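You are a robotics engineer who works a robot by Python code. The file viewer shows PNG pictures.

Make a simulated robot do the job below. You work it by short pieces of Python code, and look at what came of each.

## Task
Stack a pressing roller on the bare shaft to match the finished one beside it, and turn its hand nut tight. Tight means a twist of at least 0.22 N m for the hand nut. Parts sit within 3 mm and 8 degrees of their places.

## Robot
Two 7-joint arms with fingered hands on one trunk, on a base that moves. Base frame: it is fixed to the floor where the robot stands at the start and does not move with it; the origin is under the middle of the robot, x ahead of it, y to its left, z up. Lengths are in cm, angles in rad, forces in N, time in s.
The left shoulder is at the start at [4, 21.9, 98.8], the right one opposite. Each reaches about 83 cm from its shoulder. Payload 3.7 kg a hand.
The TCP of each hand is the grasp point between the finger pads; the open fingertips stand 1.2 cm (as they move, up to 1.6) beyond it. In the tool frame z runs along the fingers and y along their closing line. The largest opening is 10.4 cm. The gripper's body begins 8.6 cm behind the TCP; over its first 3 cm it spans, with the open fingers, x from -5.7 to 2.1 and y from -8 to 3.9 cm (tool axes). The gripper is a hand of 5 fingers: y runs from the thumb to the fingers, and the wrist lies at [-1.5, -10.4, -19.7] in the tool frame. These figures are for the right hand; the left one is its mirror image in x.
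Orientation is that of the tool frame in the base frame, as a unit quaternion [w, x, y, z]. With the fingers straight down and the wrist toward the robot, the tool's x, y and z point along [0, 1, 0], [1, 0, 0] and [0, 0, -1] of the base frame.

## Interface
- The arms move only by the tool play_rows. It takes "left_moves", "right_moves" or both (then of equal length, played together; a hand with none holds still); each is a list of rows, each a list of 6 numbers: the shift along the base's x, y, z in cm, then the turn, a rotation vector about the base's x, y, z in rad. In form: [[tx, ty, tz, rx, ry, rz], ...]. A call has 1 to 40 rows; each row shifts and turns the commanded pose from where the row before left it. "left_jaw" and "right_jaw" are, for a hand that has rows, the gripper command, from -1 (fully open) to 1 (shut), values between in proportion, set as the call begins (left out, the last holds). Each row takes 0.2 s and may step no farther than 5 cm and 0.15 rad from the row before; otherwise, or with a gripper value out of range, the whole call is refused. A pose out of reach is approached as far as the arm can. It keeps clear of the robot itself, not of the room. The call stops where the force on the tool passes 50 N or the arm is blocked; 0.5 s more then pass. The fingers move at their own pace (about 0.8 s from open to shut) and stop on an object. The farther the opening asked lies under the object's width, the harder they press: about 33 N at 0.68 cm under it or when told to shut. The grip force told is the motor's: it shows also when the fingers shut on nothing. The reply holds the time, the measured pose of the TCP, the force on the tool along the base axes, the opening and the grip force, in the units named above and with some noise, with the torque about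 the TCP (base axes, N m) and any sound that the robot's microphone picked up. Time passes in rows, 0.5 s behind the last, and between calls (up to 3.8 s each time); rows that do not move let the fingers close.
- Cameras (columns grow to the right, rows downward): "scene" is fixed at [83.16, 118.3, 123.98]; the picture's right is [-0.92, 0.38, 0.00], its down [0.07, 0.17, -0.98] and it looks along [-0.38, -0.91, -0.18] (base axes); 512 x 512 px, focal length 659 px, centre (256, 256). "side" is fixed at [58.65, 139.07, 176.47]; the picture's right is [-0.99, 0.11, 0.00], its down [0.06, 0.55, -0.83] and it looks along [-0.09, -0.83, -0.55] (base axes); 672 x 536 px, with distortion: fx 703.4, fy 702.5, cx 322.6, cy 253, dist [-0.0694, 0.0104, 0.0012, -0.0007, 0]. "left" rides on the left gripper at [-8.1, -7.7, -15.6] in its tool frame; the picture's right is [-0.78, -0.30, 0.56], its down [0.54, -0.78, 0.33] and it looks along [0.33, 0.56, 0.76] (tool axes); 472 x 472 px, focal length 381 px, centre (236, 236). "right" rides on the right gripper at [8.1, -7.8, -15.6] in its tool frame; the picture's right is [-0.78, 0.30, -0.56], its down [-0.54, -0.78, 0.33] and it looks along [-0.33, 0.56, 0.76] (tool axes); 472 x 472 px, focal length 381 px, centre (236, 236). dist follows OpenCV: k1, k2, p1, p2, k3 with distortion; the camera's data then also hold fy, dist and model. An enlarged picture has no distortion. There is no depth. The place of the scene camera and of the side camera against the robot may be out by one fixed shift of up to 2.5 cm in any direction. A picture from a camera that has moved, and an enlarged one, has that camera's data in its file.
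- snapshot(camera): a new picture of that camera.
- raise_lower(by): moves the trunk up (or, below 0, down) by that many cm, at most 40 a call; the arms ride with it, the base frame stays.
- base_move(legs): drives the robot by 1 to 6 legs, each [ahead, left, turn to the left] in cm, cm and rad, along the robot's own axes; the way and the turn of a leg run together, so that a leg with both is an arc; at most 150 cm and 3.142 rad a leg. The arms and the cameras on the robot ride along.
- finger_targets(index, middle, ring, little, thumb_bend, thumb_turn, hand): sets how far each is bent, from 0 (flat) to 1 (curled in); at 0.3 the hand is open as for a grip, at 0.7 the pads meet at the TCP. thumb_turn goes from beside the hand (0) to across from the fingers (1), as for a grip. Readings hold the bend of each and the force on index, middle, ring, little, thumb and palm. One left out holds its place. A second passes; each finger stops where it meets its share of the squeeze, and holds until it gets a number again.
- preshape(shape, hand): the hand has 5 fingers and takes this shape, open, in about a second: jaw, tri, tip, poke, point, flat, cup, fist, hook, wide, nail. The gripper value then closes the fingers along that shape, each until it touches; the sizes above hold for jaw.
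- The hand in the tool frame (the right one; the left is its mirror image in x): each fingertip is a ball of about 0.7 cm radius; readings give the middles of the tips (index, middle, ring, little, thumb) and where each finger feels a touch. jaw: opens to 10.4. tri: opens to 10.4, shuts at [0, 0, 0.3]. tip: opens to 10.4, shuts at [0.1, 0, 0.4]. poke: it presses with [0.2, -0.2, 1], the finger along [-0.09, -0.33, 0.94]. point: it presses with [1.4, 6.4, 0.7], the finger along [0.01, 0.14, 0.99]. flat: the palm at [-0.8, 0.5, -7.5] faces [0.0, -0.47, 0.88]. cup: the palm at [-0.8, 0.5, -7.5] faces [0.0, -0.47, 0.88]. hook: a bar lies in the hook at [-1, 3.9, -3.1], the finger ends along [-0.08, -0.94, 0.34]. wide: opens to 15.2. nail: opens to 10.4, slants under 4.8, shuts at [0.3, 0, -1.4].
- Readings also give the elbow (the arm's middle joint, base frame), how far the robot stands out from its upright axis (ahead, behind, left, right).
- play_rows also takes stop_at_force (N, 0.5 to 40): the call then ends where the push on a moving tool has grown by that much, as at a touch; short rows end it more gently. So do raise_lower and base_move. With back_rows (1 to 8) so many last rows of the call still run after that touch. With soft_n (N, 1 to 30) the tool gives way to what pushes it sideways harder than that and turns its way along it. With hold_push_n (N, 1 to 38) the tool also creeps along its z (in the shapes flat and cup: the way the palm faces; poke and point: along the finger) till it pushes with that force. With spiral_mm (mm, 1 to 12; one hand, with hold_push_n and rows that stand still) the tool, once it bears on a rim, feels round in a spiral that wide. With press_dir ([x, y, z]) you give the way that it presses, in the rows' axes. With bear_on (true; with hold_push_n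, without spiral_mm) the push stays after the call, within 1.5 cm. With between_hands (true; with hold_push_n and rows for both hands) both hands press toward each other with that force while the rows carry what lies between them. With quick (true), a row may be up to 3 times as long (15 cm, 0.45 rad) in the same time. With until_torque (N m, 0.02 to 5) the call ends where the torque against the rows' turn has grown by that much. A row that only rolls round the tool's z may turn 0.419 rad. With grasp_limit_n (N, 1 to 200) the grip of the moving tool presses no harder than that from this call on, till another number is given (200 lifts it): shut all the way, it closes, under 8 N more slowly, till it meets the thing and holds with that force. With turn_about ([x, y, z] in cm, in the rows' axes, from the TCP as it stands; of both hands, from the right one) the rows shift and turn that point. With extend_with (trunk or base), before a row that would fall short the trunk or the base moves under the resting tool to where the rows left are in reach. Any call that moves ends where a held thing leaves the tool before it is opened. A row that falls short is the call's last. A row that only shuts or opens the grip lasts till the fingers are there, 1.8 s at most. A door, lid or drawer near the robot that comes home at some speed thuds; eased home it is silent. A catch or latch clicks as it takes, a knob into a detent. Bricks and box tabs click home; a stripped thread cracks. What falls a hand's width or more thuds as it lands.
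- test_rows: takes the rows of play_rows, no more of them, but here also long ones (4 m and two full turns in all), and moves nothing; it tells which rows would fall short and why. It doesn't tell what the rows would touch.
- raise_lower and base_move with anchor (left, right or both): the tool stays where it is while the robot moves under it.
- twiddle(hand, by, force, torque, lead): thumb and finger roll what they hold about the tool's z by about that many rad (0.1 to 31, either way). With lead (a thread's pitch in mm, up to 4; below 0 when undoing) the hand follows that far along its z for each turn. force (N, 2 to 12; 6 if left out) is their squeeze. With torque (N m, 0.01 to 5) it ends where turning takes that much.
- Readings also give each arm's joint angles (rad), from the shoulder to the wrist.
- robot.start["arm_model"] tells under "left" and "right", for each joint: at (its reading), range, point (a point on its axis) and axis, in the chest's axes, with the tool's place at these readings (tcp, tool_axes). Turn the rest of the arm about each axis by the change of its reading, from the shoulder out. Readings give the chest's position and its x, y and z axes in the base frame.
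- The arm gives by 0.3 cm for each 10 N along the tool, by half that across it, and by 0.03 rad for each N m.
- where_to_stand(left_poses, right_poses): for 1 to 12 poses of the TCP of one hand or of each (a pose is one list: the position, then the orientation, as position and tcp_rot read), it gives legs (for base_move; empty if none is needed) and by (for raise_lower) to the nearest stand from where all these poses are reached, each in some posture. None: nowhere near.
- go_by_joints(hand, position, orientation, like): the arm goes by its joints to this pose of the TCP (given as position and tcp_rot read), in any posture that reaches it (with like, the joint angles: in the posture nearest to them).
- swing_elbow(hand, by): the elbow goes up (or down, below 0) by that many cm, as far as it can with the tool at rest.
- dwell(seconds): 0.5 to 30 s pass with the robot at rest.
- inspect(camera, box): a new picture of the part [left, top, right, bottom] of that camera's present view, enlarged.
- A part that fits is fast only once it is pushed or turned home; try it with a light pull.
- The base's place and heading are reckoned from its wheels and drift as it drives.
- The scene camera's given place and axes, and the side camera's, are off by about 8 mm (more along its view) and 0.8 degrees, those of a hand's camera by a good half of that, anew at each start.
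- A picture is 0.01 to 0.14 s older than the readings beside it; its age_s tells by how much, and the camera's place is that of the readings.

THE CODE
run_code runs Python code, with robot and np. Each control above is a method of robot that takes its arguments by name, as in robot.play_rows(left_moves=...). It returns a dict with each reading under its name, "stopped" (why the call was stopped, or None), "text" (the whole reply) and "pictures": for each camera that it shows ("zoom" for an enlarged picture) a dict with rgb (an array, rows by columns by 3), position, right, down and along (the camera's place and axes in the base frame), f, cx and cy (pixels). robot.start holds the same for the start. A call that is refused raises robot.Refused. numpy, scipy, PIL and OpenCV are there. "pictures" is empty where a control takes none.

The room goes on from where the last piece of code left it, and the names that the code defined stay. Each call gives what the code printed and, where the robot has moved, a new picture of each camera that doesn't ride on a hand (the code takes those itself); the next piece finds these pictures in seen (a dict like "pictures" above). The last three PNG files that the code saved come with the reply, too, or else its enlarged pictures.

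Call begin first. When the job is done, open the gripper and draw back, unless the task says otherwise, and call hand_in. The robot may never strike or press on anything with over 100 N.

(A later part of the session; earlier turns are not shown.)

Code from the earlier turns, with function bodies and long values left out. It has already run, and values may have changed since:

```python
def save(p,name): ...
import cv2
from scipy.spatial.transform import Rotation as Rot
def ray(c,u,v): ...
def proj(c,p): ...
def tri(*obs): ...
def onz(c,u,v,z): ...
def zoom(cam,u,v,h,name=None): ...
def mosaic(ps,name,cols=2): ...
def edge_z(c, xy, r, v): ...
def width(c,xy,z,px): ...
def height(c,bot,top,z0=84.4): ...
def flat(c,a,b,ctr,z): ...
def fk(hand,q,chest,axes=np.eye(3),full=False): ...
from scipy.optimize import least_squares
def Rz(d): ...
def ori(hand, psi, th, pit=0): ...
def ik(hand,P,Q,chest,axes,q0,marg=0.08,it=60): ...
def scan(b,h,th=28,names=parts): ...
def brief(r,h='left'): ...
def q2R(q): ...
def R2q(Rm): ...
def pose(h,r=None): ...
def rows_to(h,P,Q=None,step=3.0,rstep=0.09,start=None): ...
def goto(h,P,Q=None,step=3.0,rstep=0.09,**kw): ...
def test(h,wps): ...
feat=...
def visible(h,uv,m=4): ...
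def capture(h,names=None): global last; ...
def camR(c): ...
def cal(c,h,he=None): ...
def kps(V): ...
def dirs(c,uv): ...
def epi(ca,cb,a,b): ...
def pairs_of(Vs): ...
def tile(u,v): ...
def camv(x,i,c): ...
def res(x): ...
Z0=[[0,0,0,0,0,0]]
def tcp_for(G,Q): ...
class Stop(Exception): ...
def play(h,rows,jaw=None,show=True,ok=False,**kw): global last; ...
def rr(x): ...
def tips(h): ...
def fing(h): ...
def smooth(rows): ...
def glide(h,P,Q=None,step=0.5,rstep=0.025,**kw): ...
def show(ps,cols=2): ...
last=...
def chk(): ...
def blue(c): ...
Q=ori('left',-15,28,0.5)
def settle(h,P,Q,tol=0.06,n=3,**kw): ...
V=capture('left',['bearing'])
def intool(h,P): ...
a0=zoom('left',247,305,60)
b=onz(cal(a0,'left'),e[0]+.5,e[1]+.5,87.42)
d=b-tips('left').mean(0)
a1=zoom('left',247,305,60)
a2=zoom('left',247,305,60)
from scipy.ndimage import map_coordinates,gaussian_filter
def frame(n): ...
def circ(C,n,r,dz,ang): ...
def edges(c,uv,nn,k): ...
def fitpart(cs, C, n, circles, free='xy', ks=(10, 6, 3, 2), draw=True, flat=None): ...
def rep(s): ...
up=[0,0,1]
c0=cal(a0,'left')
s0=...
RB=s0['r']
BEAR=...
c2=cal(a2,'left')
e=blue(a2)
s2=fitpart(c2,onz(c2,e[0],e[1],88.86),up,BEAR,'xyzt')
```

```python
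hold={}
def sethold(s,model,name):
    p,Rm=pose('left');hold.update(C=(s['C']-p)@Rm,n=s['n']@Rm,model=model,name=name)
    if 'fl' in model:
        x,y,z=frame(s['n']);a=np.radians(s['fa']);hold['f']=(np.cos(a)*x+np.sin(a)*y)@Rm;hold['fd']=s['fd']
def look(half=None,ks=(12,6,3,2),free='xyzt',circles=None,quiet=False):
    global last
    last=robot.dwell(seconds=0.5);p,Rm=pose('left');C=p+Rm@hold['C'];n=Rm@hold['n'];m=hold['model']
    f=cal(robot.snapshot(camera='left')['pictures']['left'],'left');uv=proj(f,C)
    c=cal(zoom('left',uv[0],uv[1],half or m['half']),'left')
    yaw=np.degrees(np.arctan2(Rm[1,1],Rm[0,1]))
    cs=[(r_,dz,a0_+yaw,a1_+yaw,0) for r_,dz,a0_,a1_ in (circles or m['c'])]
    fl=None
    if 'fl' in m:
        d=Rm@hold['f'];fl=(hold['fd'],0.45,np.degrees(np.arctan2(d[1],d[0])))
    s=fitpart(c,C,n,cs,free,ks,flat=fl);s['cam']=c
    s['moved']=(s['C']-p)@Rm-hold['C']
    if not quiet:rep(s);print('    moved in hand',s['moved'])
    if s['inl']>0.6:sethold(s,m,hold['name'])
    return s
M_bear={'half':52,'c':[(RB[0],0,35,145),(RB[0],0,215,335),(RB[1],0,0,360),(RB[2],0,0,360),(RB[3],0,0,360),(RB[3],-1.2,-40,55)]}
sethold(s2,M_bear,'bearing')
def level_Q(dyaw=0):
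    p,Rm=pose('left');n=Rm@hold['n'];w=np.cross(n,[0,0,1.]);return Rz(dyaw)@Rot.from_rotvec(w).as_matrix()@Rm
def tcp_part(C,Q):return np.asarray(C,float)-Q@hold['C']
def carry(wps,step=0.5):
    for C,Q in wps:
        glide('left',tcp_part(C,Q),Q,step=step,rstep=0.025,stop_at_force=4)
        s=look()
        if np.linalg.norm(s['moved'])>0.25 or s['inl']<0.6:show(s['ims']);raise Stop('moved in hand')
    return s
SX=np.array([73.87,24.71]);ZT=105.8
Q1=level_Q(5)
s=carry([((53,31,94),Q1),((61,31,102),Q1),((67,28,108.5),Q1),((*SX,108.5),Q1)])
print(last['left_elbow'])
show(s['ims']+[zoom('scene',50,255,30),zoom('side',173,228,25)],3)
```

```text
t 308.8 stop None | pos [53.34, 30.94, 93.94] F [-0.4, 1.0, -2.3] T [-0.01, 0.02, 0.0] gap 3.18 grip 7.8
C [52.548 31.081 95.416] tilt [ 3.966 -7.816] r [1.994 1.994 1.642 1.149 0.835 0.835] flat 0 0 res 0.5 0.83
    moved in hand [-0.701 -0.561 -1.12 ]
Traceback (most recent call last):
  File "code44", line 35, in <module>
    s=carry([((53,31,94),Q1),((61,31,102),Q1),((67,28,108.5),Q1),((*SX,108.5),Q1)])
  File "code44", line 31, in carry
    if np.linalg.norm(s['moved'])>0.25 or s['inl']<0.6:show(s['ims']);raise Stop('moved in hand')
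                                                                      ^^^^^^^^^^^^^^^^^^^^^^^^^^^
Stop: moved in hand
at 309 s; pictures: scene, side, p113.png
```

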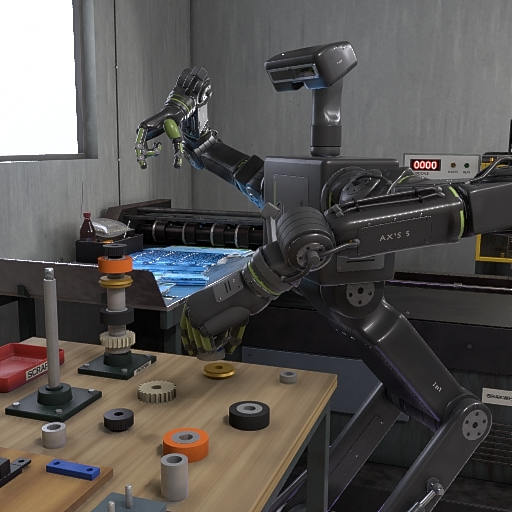

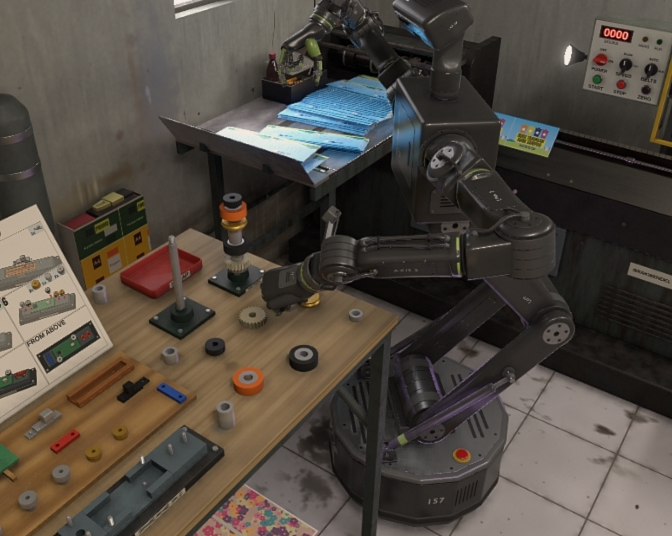

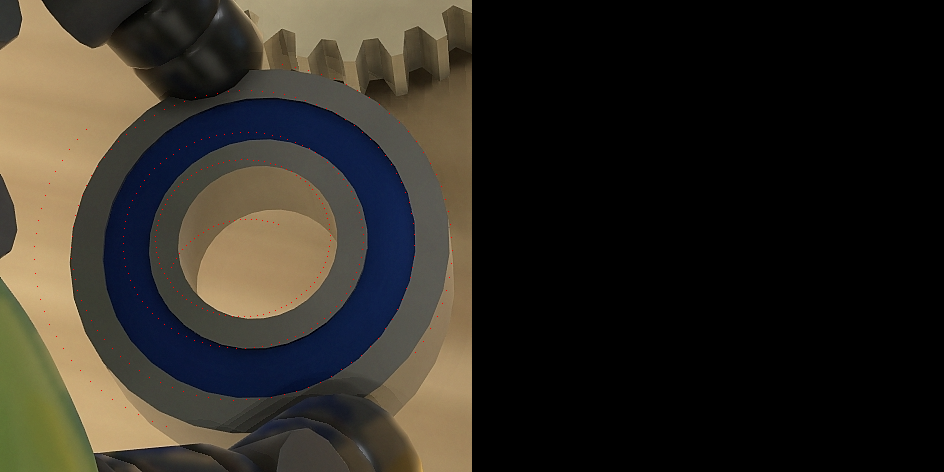

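```python
def coarse(c,C,n,cs,rng=45):
    g=gaussian_filter(np.sqrt(np.asarray(c['rgb']).astype(float)),(1.2,1.2,0))
    gy,gx=np.gradient(g,axis=(0,1))
    P=np.concatenate([circ(C,n,c_[0],c_[1],np.arange(c_[2],c_[3],5.)) for c_ in cs if c_[1]==0]);P2=np.concatenate([circ(C,n,c_[0],c_[1],np.arange(c_[2],c_[3],5.)+.5) for c_ in cs if c_[1]==0])
    uv=proj(c,P);t=proj(c,P2)-uv;t/=np.linalg.norm(t,axis=1)[:,None]
    H,W=g.shape[:2];best=(-1,0,0)
    for du in range(-rng,rng+1,2):
        for dv in range(-rng,rng+1,2):
            u=np.clip((uv[:,0]+du).astype(int),0,W-1);v=np.clip((uv[:,1]+dv).astype(int),0,H-1)
            sc=np.minimum(np.linalg.norm(gx[v,u]*t[:,1:2]-gy[v,u]*t[:,0:1],axis=1),0.35).sum()
            if sc>best[0]:best=(sc,du,dv)
    u0=proj(c,C);return onz(c,u0[0]+best[1],u0[1]+best[2],C[2])
def look(half=None,ks=(6,4,3,2),free='xyzt',circles=None,quiet=False,rng=45):
    global last
    last=robot.dwell(seconds=0.5);p,Rm=pose('left');C=p+Rm@hold['C'];n=Rm@hold['n'];m=hold['model']
    f=cal(robot.snapshot(camera='left')['pictures']['left'],'left');uv=proj(f,C)
    c=cal(zoom('left',uv[0],uv[1],half or m['half']),'left')
    yaw=np.degrees(np.arctan2(Rm[1,1],Rm[0,1]))
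    cs=[(r_,dz,a0_+yaw,a1_+yaw,0) for r_,dz,a0_,a1_ in (circles or m['c'])]
    fl=None
    if 'fl' in m:
        d=Rm@hold['f'];fl=(hold['fd'],0.42,np.degrees(np.arctan2(d[1],d[0])))
    s=fitpart(c,coarse(c,C,n,cs,rng),n,cs,free,ks,flat=fl);s['cam']=c
    s['moved']=(s['C']-p)@Rm-hold['C'];s['good']=s['res']<0.45 and np.linalg.norm(s['moved'])<0.5
    if not quiet:rep(s);print('    moved in hand',s['moved'],s['good'])
    if s['good']:sethold(s,m,hold['name'])
    return s
def carry(wps,step=0.5):
    for C,Q in wps:
        glide('left',tcp_part(C,Q),Q,step=step,rstep=0.025,stop_at_force=4)
        s=look()
        if not s['good']:show(s['ims']);raise Stop('moved in hand')
    return s
hold['C']=np.array([0.016,-0.244,-0.181]);hold['n']=np.array([0,0,1.])@Q1
s=look();fing('left')
if s['good']:
    s=carry([((61,31,102),Q1),((67,28,108.5),Q1),((*SX,108.5),Q1)])
print(last['left_elbow'])
show(s['ims']+[zoom('scene',50,255,30),zoom('side',173,228,25)],3)
```

```text
C [53.023 30.893 93.952] tilt [0.715 0.307] r [1.994 1.994 1.642 1.149 0.835 0.835] flat 0 0 res 0.24 0.99
    moved in hand [-0.107 -0.051  0.218] True
  fingers [7.1, 0.1, 0.0, 0.1, 7.2, 0.1] tips [-0.02, 2.28, 0.4] [0.04, -2.52, 0.27] z [93.579 93.703] touch [[0.05, 1.84, 0.45], None, None, None, [-0.06, -2.08, 0.36]]
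t 315.6 stop None | pos [61.4, 30.96, 101.82] F [-0.2, 0.1, -0.8] T [-0.03, -0.01, -0.01] gap 3.18 grip 8.1
C [ 61.187  31.    101.898] tilt [1.212 0.07 ] r [1.994 1.994 1.642 1.149 0.835 0.835] flat 0 0 res 0.25 0.98
    moved in hand [ 0.158 -0.025 -0.155] True
t 321.7 stop None | pos [67.25, 27.8, 108.48] F [0.2, -1.1, -1.3] T [0.0, 0.02, -0.02] gap 3.28 grip 8.0
C [ 66.831  27.919 108.666] tilt [ 1.191 -0.491] r [1.994 1.994 1.642 1.149 0.835 0.835] flat 0 0 res 0.24 0.98
    moved in hand [-0.136 -0.124 -0.059] True
t 326.4 stop None | pos [74.17, 24.67, 108.38] F [-0.9, -0.6, -1.1] T [-0.02, 0.01, 0.02] gap 3.27 grip 8.2
C [ 73.948  24.791 108.425] tilt [ 0.868 -0.594] r [1.994 1.994 1.642 1.149 0.835 0.835] flat 0 0 res 0.25 0.99
    moved in hand [0.147 0.193 0.045] True
[40.85, 40.22, 110.06]
at 327 s; pictures: scene, side, p114.png
```

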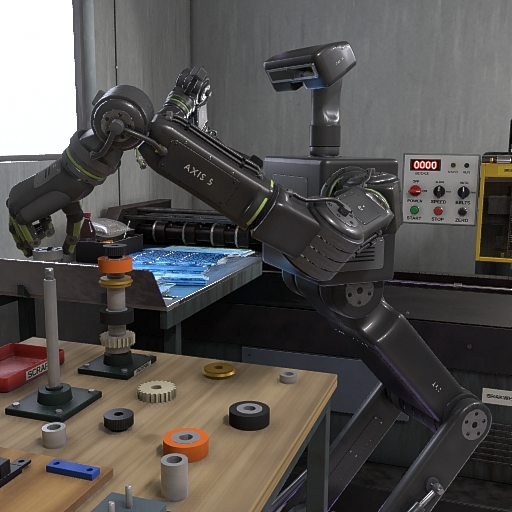

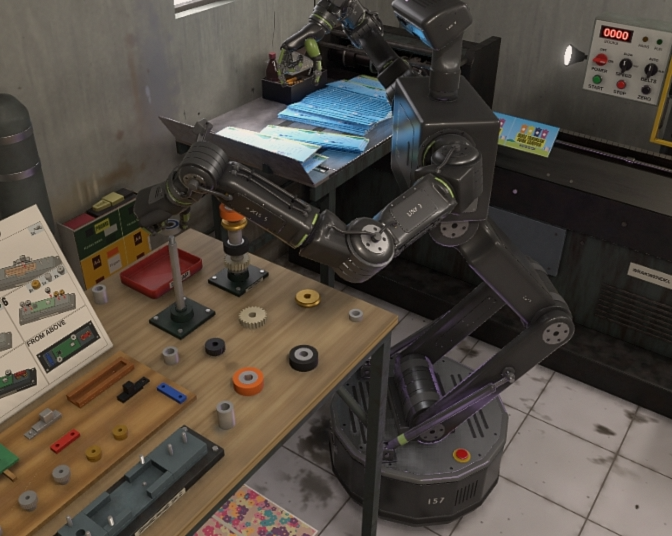

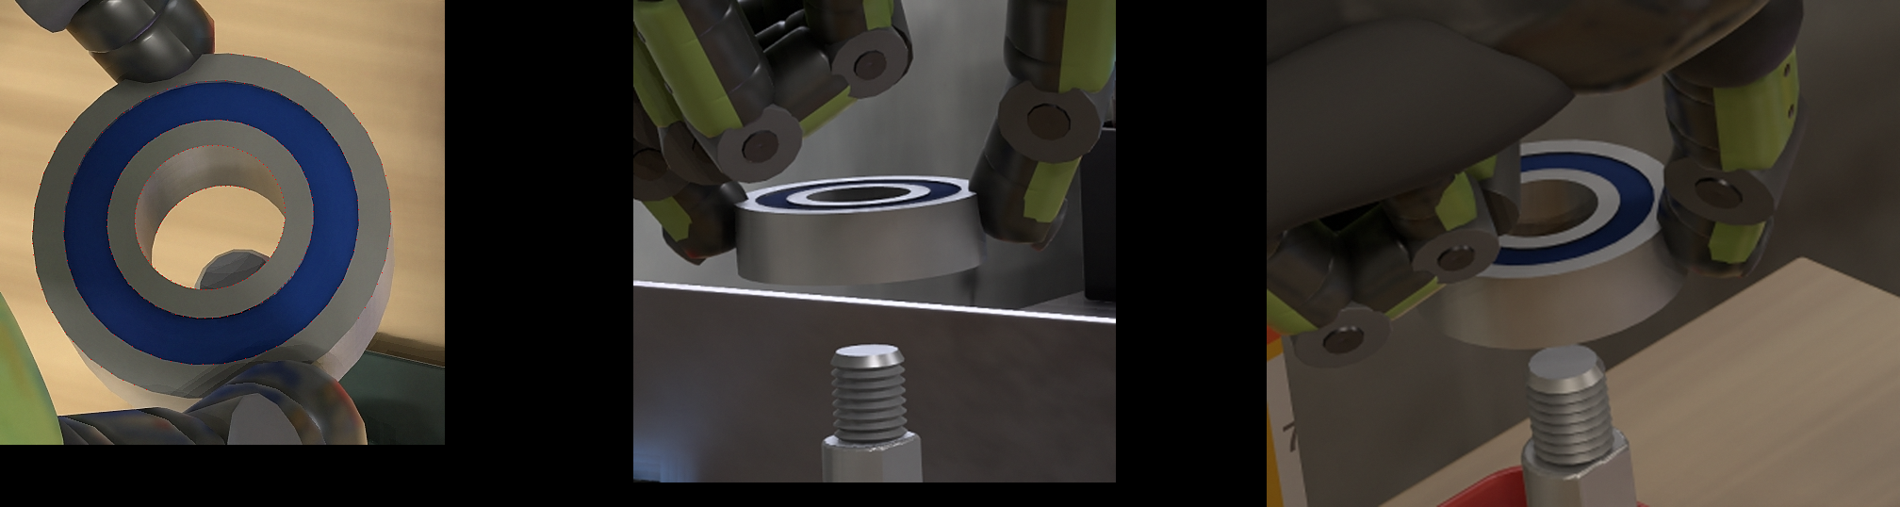

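```python
def nudge(d,w=(0,0,0),n=3,**kw):
    # shift the held part by d and turn it by w about its own centre
    p,Rm=pose('left');o=Rm@hold['C'];d=np.array(d,float)+o-Rot.from_rotvec(w).apply(o)
    return play('left',[list(map(float,np.r_[d,w]/n))]*n+Z0,**kw)
def wlevel(s):return np.cross(s['n'],[0,0,1.])
nudge([*(SX-s['C'][:2]),-0.8],wlevel(s),n=4,stop_at_force=2)
s=look()
nudge([*(SX-s['C'][:2]),0],n=2)
play('left',[[0,0,-0.12,0,0,0]]*int((s['C'][2]-105.95)/0.12),stop_at_force=2,ok=True)
s=look()
show(s['ims']+[zoom('left',*proj(cal(robot.snapshot(camera='left')['pictures']['left'],'left'),s['C']),30),zoom('scene',50,270,22)],3)
```

```text
t 328.3 stop None | pos [74.11, 24.61, 107.51] F [0.8, -0.5, -0.3] T [0.0, 0.01, 0.02] gap 3.27 grip 8.3
C [ 73.891  24.66  107.55 ] tilt [0.164 0.239] r [1.994 1.994 1.642 1.149 0.835 0.835] flat 0 0 res 0.25 0.98
    moved in hand [-0.085  0.005  0.102] True
t 329.6 stop None | pos [74.07, 24.6, 107.65] F [0.6, 0.3, -2.1] T [-0.01, -0.01, 0.03] gap 3.27 grip 8.3
t 332.7 stop None | pos [74.11, 24.62, 106.08] F [-0.4, -0.2, -0.5] T [-0.01, -0.01, -0.01] gap 3.27 grip 7.9
C [ 73.787  24.567 106.062] tilt [0.357 0.48 ] r [1.994 1.994 1.642 1.149 0.835 0.835] flat 0 0 res 0.25 0.98
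    moved in hand [-0.091 -0.064  0.094] True
at 333 s; pictures: scene, side, p115.png
```

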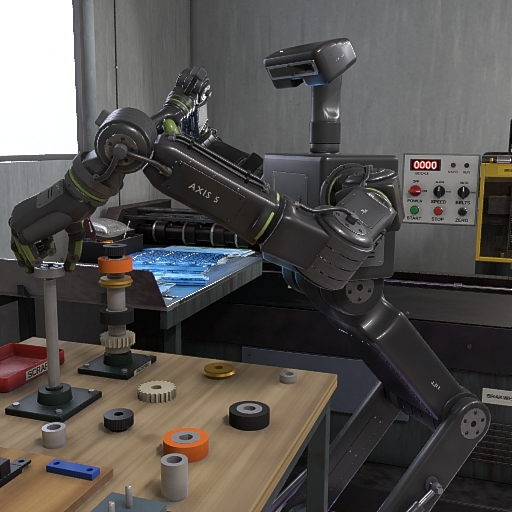

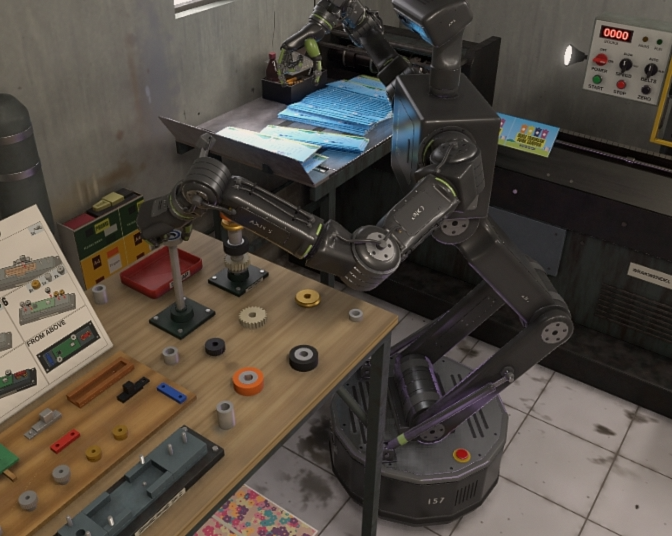

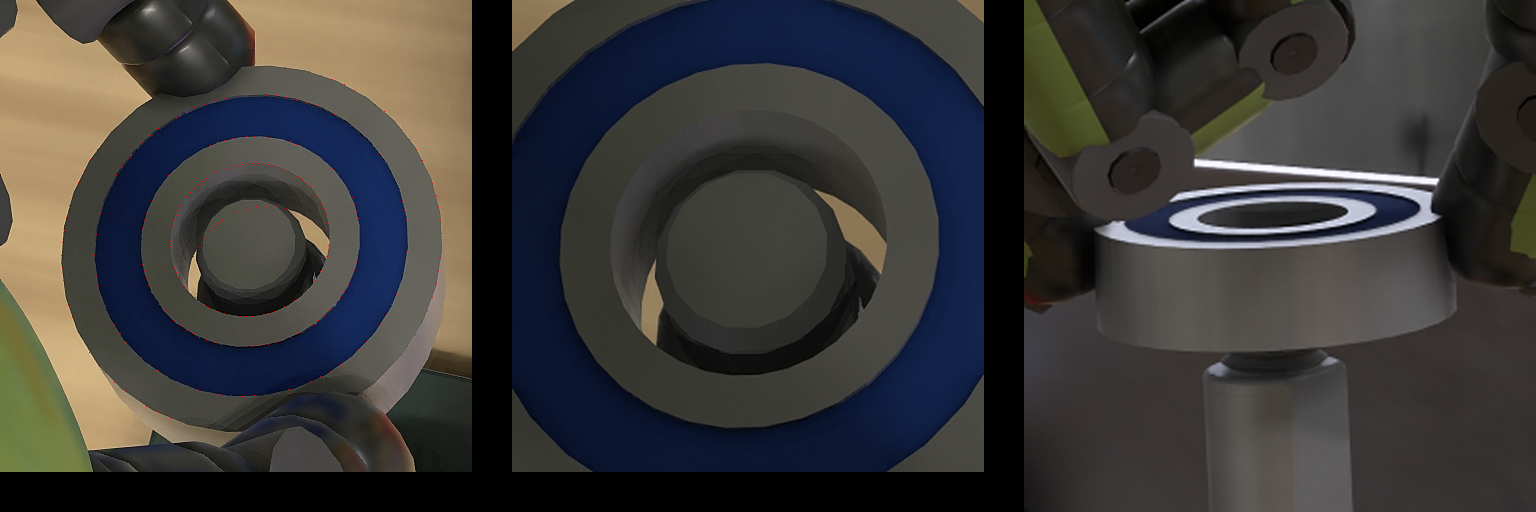

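```python
def shaft_in(s,z=None):
    c=s['cam'];C0=np.r_[SX,ZT if z is None else z];cs=[(0.49,0,0,360,0)]
    t=fitpart(c,coarse(c,C0,up,cs,24),up,cs,'xy',(4,3,2));t['off']=t['C'][:2]-s['C'][:2];print('shaft',t['C'],'res',round(t['res'],2),'offset',t['off']);return t
t=shaft_in(s)
nudge([*t['off'],0],n=2)
s=look(circles=M_bear['c'][:5],free='xyz');t=shaft_in(s)
play('left',[[0,0,-0.08,0,0,0]]*20,stop_at_force=2,ok=True);fing('left')
s2=look(circles=M_bear['c'][:5],free='xyz')
show(t['ims']+s2['ims']+[zoom('scene',50,275,22)],3)
```

```text
shaft [ 73.841  24.584 105.8  ] res 0.25 offset [0.054 0.017]
t 334.0 stop None | pos [74.2, 24.66, 106.04] F [0.5, 0.1, -0.3] T [0.0, -0.01, 0.02] gap 3.27 grip 7.7
C [ 73.801  24.671 106.141] tilt [0.302 0.504] r [1.994 1.994 1.642 1.149 0.835] flat 0 0 res 0.25 0.99
    moved in hand [ 0.026 -0.091 -0.115] True
shaft [ 73.838  24.633 105.8  ] res 0.38 offset [ 0.036 -0.037]
t 338.8 stop None | pos [74.28, 24.63, 104.49] F [0.1, 0.0, -0.5] T [-0.01, 0.02, 0.02] gap 3.27 grip 8.3
  fingers [7.3, 0.0, 0.0, 0.1, 7.3, 0.1] tips [0.04, 2.26, 0.45] [0.07, -2.7, 0.35] z [104.059 104.169] touch [[0.08, 1.79, 0.39], None, None, None, [0.03, -2.1, 0.23]]
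C [ 73.951  24.561 104.571] tilt [0.302 0.504] r [1.994 1.994 1.642 1.149 0.835] flat 0 0 res 0.25 0.99
    moved in hand [-0.083  0.098  0.044] True
at 339 s; pictures: scene, side, p116.png
```

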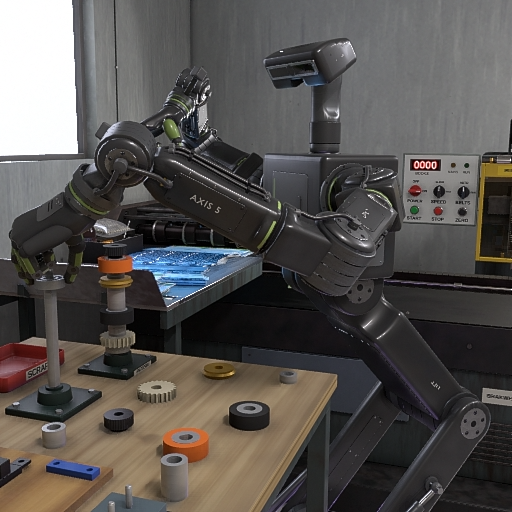

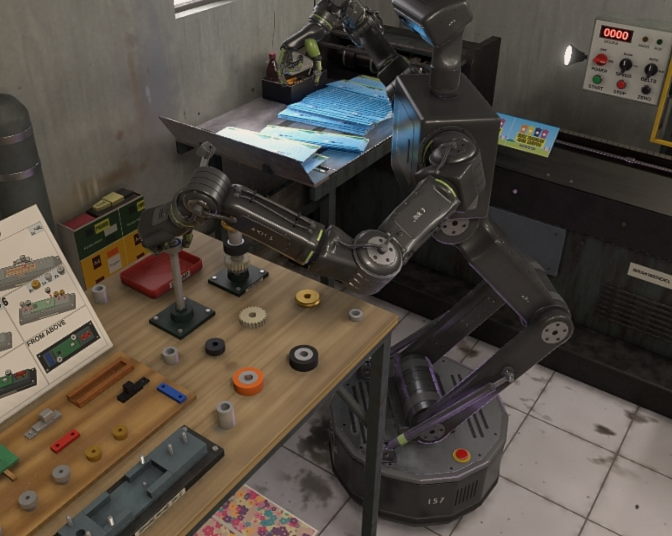

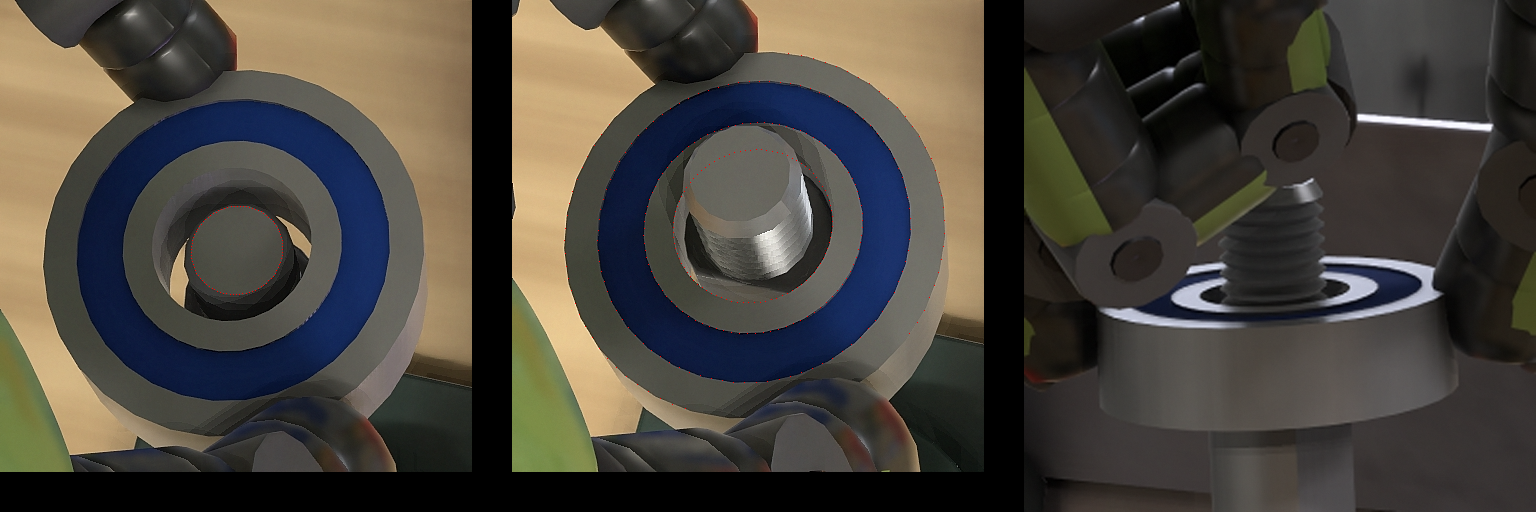

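```python
def slide(zt,seg=3.0,step=0.25,f=4):
    # take the TCP down to zt, easing off side forces
    global last
    while pose('left')[0][2]>zt+0.15:
        d=min(seg,pose('left')[0][2]-zt);n=int(np.ceil(d/step))
        play('left',[[0,0,-d/n,0,0,0]]*n,stop_at_force=f,ok=True,show=False)
        st=last['stopped'];last=robot.dwell(seconds=0.7);brief(last);print('   elbow',last['left_elbow'],last['left_finger forces'])
        if st:return False
        F=np.array(last['left_ft_force'][:2])
        if np.linalg.norm(F)>1.2:
            c_=np.clip(F*0.025,-0.08,0.08);play('left',[[c_[0],c_[1],0,0,0,0]],show=False)
    return True
print(slide(96))
show([robot.snapshot(camera='left')['pictures']['left'],zoom('scene',70,300,70),zoom('side',190,250,70)],3)
```

```text
t 342.8 stop None | pos [74.23, 24.72, 101.4] F [-0.3, -0.5, -1.0] T [-0.02, 0.01, -0.01] gap 3.27 grip 7.7
   elbow [38.7, 41.17, 107.35] [7.5, 0.0, 0.0, 0.0, 7.3, 0.0]
t 346.3 stop None | pos [74.16, 24.66, 98.41] F [1.0, 1.0, -0.9] T [0.04, 0.0, 0.02] gap 3.26 grip 7.8
   elbow [38.39, 41.21, 105.57] [7.6, 0.0, 0.1, 0.0, 7.3, 0.0]
t 349.9 stop None | pos [74.19, 24.64, 96.0] F [-1.0, 0.8, 0.1] T [0.0, 0.02, -0.01] gap 3.36 grip 8.3
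   elbow [37.92, 41.17, 104.94] [7.3, 0.0, 0.0, 0.1, 7.4, 0.0]
True
at 350 s; pictures: scene, side, p117.png
```

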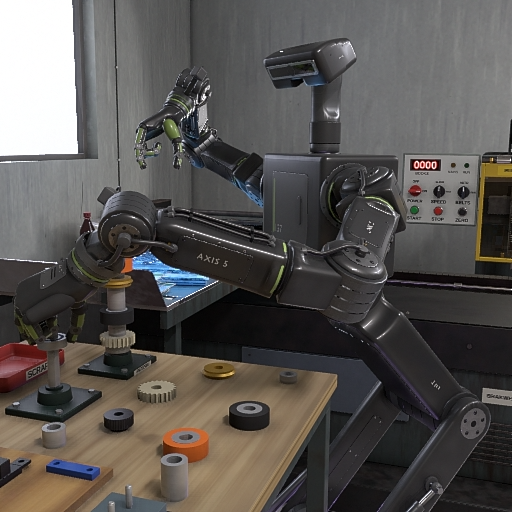

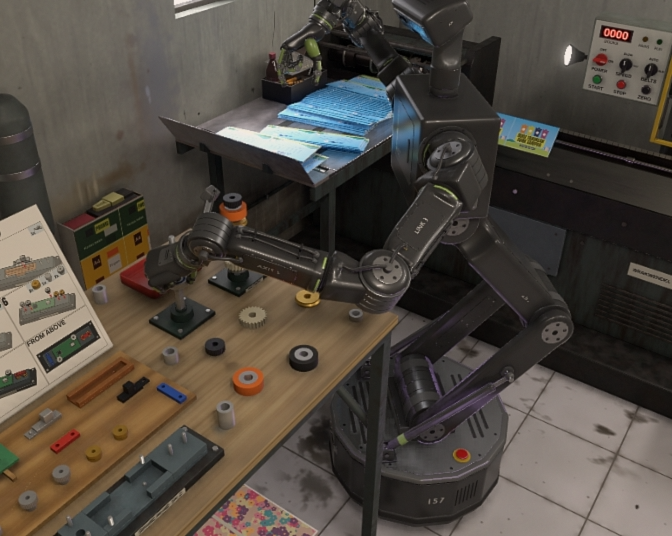

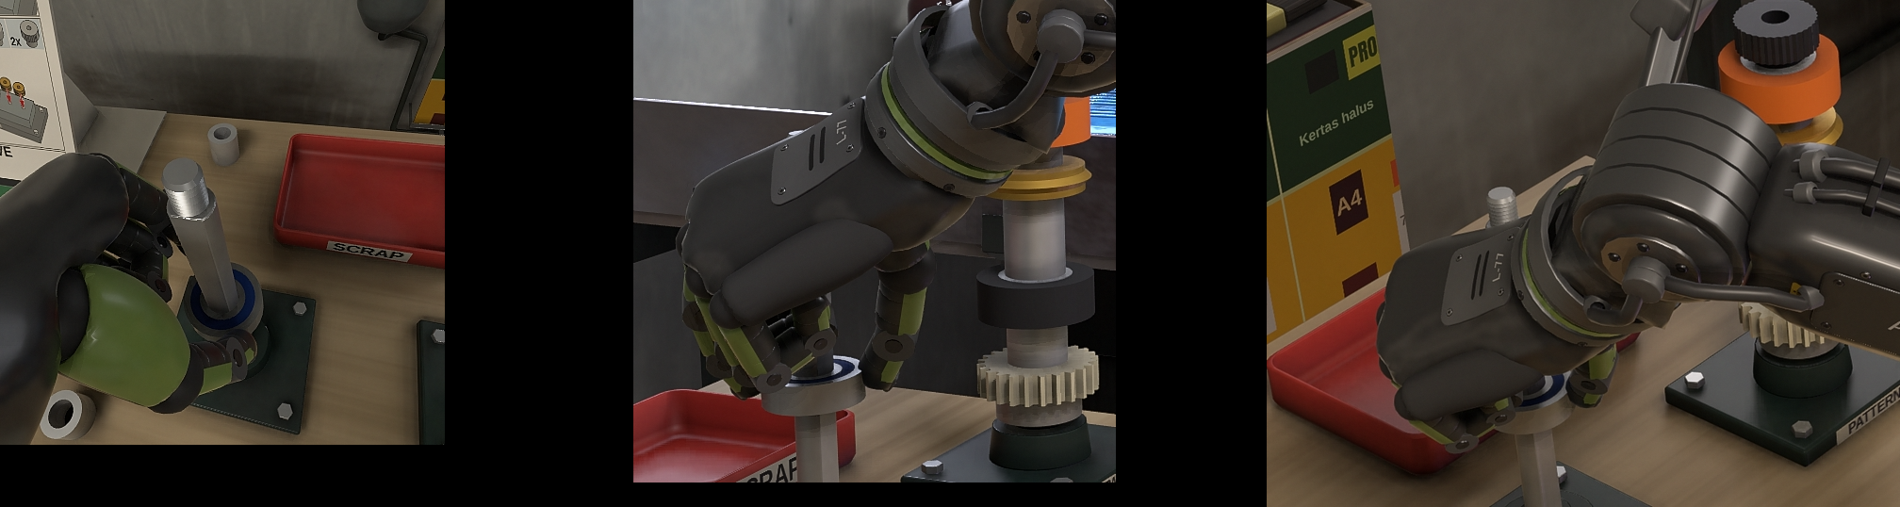

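```python
ok=slide(91.3)
if ok:
    play('left',[[0,0,-0.08,0,0,0]]*16,stop_at_force=3,ok=True);fing('left')
    print('part top z',(pose('left')[0]+pose('left')[1]@hold['C']))
show([robot.snapshot(camera='left')['pictures']['left'],zoom('scene',54,380,30),zoom('side',181,300,30)],3)
```

```text
t 353.6 stop None | pos [74.11, 24.8, 93.03] F [-0.4, 0.0, -0.4] T [0.0, -0.01, 0.02] gap 3.36 grip 8.1
   elbow [37.41, 41.39, 103.44] [7.3, 0.0, 0.0, 0.0, 7.2, 0.0]
t 356.1 stop None | pos [74.12, 24.71, 91.28] F [0.5, 0.0, -0.5] T [0.04, -0.03, -0.02] gap 3.36 grip 7.9
   elbow [37.15, 41.69, 102.93] [7.3, 0.1, 0.1, 0.0, 7.3, 0.0]
t 359.8 stop stopped in row 16 (left hand): the force on the tool changed by as much as was asked; the commanded pose now lies on the row's line, as far along as the tool got | pos [74.22, 24.57, 90.39] F [0.3, 0.4, 0.1] T [0.0, -0.05, 0.04] gap 3.09 grip 8.1
  fingers [7.6, 0.1, 0.1, 0.1, 7.4, 0.0] tips [-0.03, 2.3, 0.55] [0.03, -2.63, 0.28] z [89.91  90.142] touch [[-0.02, 1.81, 0.37], None, None, None, [-0.03, -2.02, 0.33]]
part top z [73.901 24.49  90.471]
at 360 s; pictures: scene, side, p118.png
```

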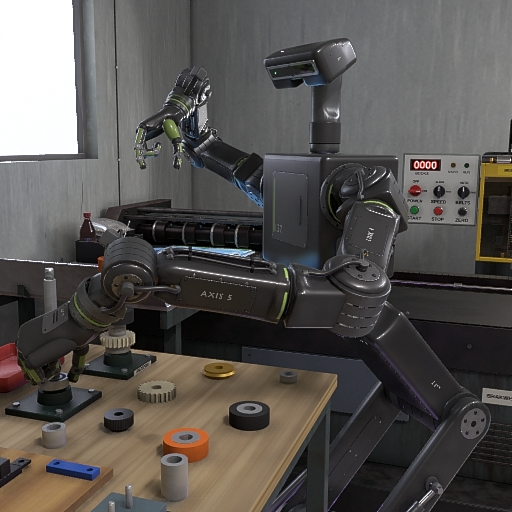

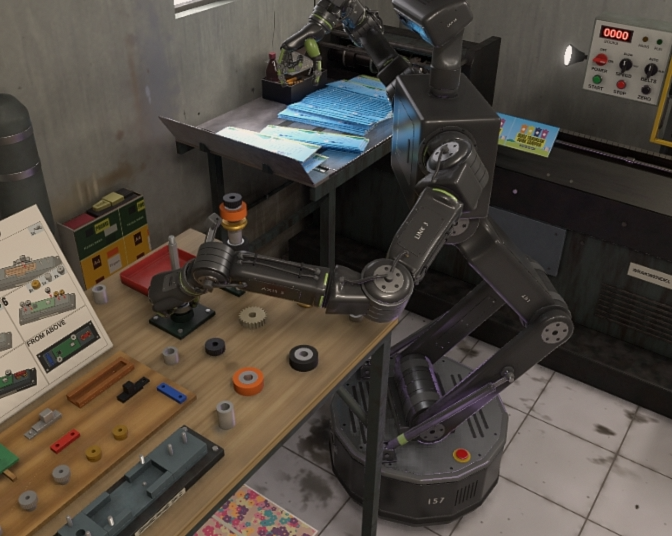

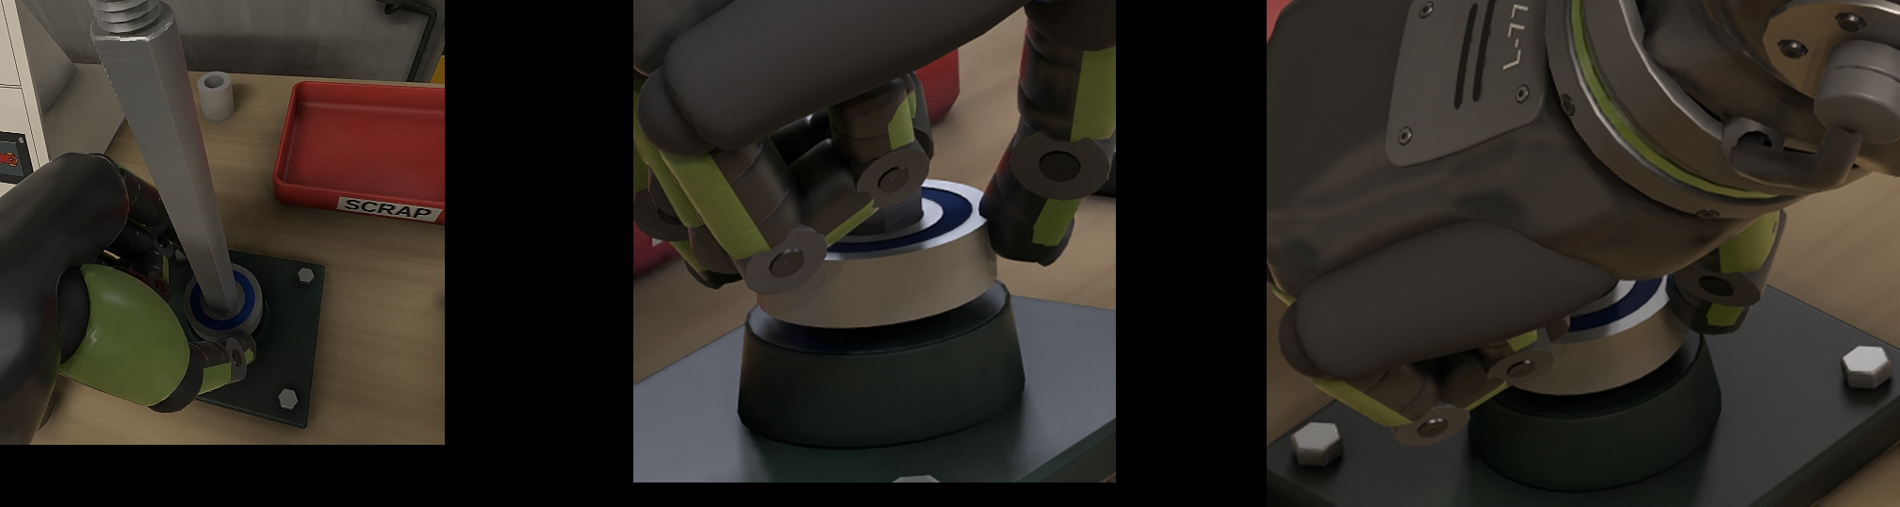

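```python
def release_up(jaw,ztop=109):
    play('left',Z0*5,jaw=jaw);fing('left')
    play('left',[[0,0,0.25,0,0,0]]*6,stop_at_force=4)
    p,_=pose('left');glide('left',(p[0],p[1],ztop),step=0.5,stop_at_force=4)
release_up(-0.15)
stack_pics=[zoom('scene',54,370,40)]
Q=ori('left',27,28,0.5);g=feat['gear']
test('left',[((62,30,110),Q),(tcp_for((g[0],g[1],87),Q),Q)])
goto('left',(62,30,110),Q,step=2,jaw=-0.4)
goto('left',tcp_for((g[0],g[1],92),Q),Q,step=1.5);print(last['left_elbow'])
V=capture('left',['gear'])
show([V['full'],V['z']['gear'],stack_pics[0]],3)
```

```text
t 361.6 stop None | pos [74.21, 24.56, 90.38] F [0.8, -0.2, 1.0] T [-0.02, 0.02, -0.02] gap 6.21 grip 0.0
  fingers [0.0, 0.1, 0.0, 0.0, 0.0, 0.1] tips [-0.01, 3.75, 0.38] [0.04, -3.77, 0.28] z [90.027 90.139] touch None
t 363.1 stop None | pos [74.25, 24.75, 91.64] F [-0.6, 0.3, -0.3] T [0.0, -0.01, -0.03] gap 6.21 grip 0.0
t 371.3 stop None | pos [74.16, 24.8, 109.19] F [0.5, 0.0, 0.4] T [-0.01, 0.01, 0.04] gap 6.21 grip 0.1
every row is in reach
left fingertips at the last pose, as now bent (base frame): [[63.2, 28.1, 87.1], [58.1, 29.0, 91.2], [57.0, 30.4, 91.0], [56.2, 31.5, 91.1], [56.5, 24.7, 87.1]]
t 373.4 stop None | pos [61.99, 29.88, 110.05] F [0.5, -0.1, -0.6] T [0.0, -0.01, 0.01] gap 7.36 grip 0.0
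t 377.0 stop None | pos [59.96, 26.64, 92.33] F [-0.2, -0.2, -0.3] T [0.02, -0.01, 0.04] gap 7.36 grip 0.0
[22.86, 48.98, 110.61]
at 378 s; pictures: scene, side, p119.png
```

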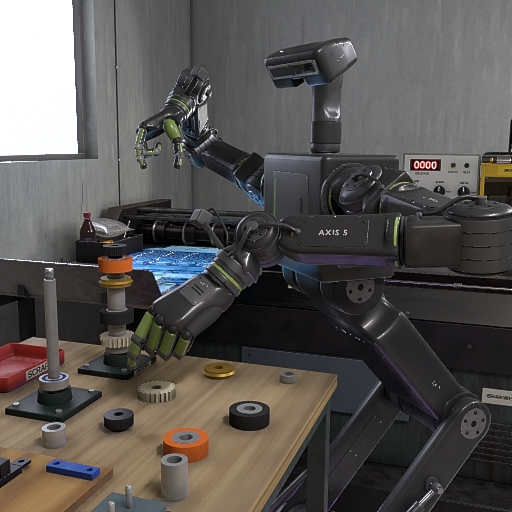

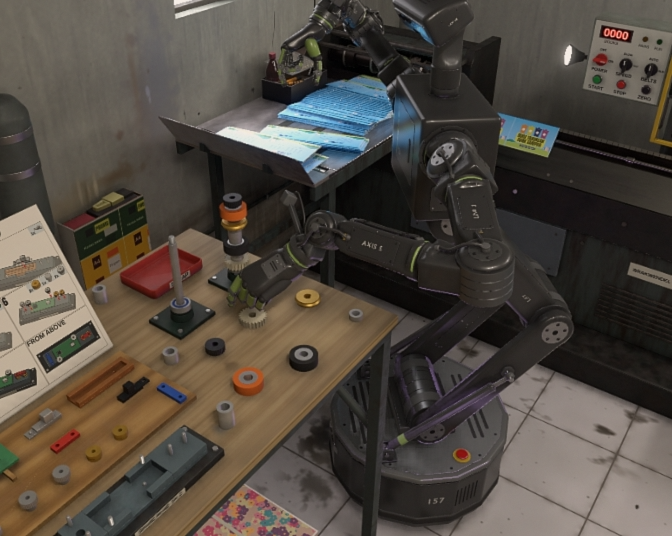

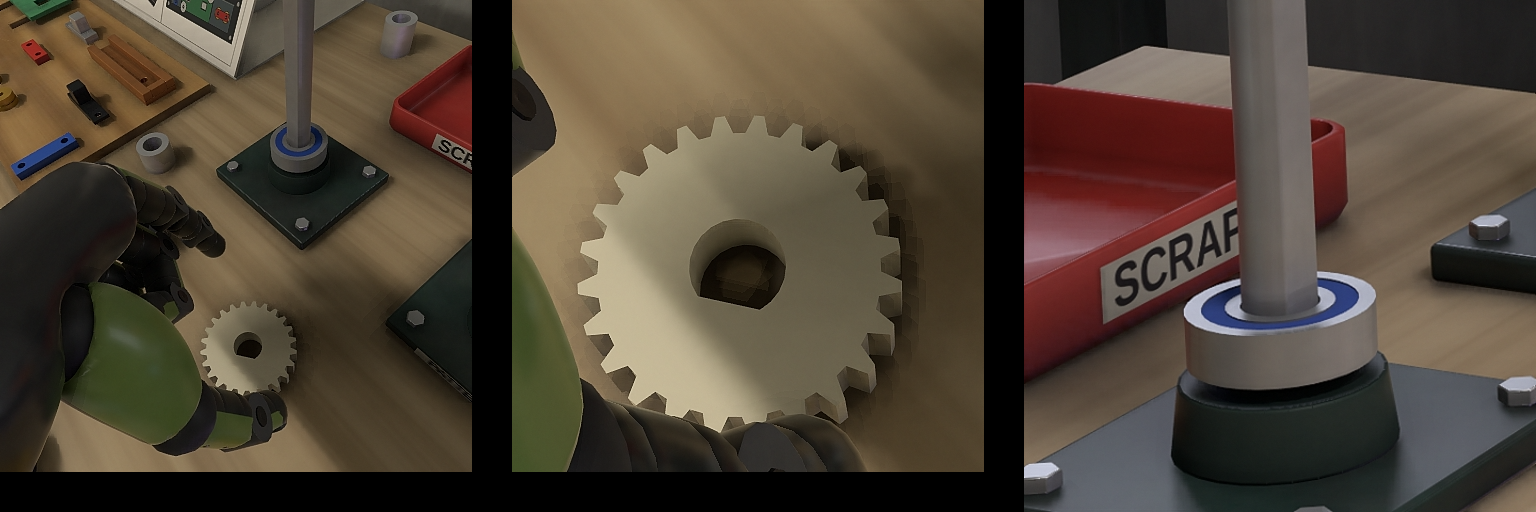

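```python
c=cal(V['z']['gear'],'left');C0=onz(c,737-512,266,87.72)
sg=fitpart(c,C0,up,[(0.835,0,0,360,1),(0.835,-1.5,-30,70,0)],'xy',(6,4,3,2),flat=(0.63,0.42,175));rep(sg)
an=np.arange(0,360,0.5);im=np.asarray(c['rgb']).astype(float).mean(2)
def samp(r_,an):
    uv=proj(c,circ(sg['C'],up,r_,0,an))-0.5;return map_coordinates(im,[uv[:,1],uv[:,0]],order=1)
a_=np.arange(-80,100,0.5);z_=np.sum(samp(2.68,a_)*np.exp(1j*np.radians(a_)*24));ph=np.degrees(np.angle(z_))/24;print('phase',ph)
teeth=[ph+15*k for k in range(-6,9)]
print([round(float(np.mean(samp(r_,np.array(teeth)))),0) for r_ in np.arange(2.6,3.0,0.03)])
print([round(float(np.mean(samp(r_,np.array(teeth)+7.5))),0) for r_ in np.arange(2.3,2.7,0.03)])
sg['r_fd']=sg['fd']
def pick(C,Q,zg=None,force=8,zsafe=None):
    # zg None: tips down to the table
    z1=(zg if zg else 87.55)
    glide('left',tcp_for((C[0],C[1],z1),Q),Q,step=0.4,stop_at_force=3)
    settle('left',tcp_for((C[0],C[1],z1),Q),Q)
    if zg is None:
        play('left',[[0,0,-0.08,0,0,0]]*12,stop_at_force=2,ok=True);fing('left')
        play('left',Z0*6,jaw=1,grasp_limit_n=force,hold_push_n=2.0,press_dir=[0,0,-1])
    else:
        play('left',Z0*6,jaw=1,grasp_limit_n=force)
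    fing('left')
pick(sg['C'],Q)
ag=cal(zoom('left',240,308,72),'left');pg=pose('left')
play('left',[[0,0,0.15,0,0,0]]*10);fing('left')
show(sg['ims']+[ag,zoom('left',240,308,72),zoom('scene',156,380,28)],2)
```

```text
C [59.652 26.472 87.72 ] tilt [0. 0.] r [0.829 0.835] flat 175.3 0.637 res 0.21 0.88
phase 0.03627395405023739
[128.0, 129.0, 129.0, 129.0, 129.0, 130.0, 123.0, 78.0, 83.0, 84.0, 85.0, 86.0, 88.0, 89.0]
[128.0, 129.0, 129.0, 129.0, 138.0, 69.0, 73.0, 74.0, 74.0, 73.0, 75.0, 74.0, 75.0, 76.0]
t 380.9 stop None | pos [59.42, 26.67, 87.99] F [-0.4, -0.7, -0.2] T [-0.01, -0.01, 0.0] gap 7.36 grip 0.1
t 385.0 stop stopped in row 10 (left hand): the force on the tool changed by as much as was asked; the commanded pose now lies on the row's line, as far along as the tool got | pos [59.54, 26.74, 87.21] F [-0.4, 0.0, -0.1] T [-0.05, 0.0, 0.0] gap 7.37 grip 0.1
  fingers [0.1, 0.0, 0.0, 0.0, 0.2, 0.0] tips [-0.02, 4.35, 0.41] [0.04, -4.35, 0.22] z [86.884 86.97 ] touch None
t 387.6 stop None | pos [59.49, 26.75, 87.24] F [-0.1, -1.4, 1.2] T [0.02, -0.03, -0.03] gap 4.89 grip 8.1
  fingers [7.1, 0.0, 0.0, 0.1, 7.2, 0.1] tips [-0.05, 3.04, 0.34] [-0.02, -3.52, 0.27] z [86.98 86.99] touch [[-0.13, 2.62, 0.55], None, None, None, [-0.16, -2.99, 0.46]]
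t 389.9 stop None | pos [59.43, 26.77, 88.77] F [-0.8, 0.4, 0.1] T [-0.01, 0.01, 0.0] gap 4.88 grip 8.1
  fingers [7.7, 0.0, 0.0, 0.0, 7.6, 0.1] tips [-0.05, 3.04, 0.34] [-0.14, -3.37, 0.3] z [88.512 88.549] touch [[-0.07, 2.58, 0.44], None, None, None, [-0.14, -2.93, 0.42]]
at 390 s; pictures: scene, side, p120.png
```

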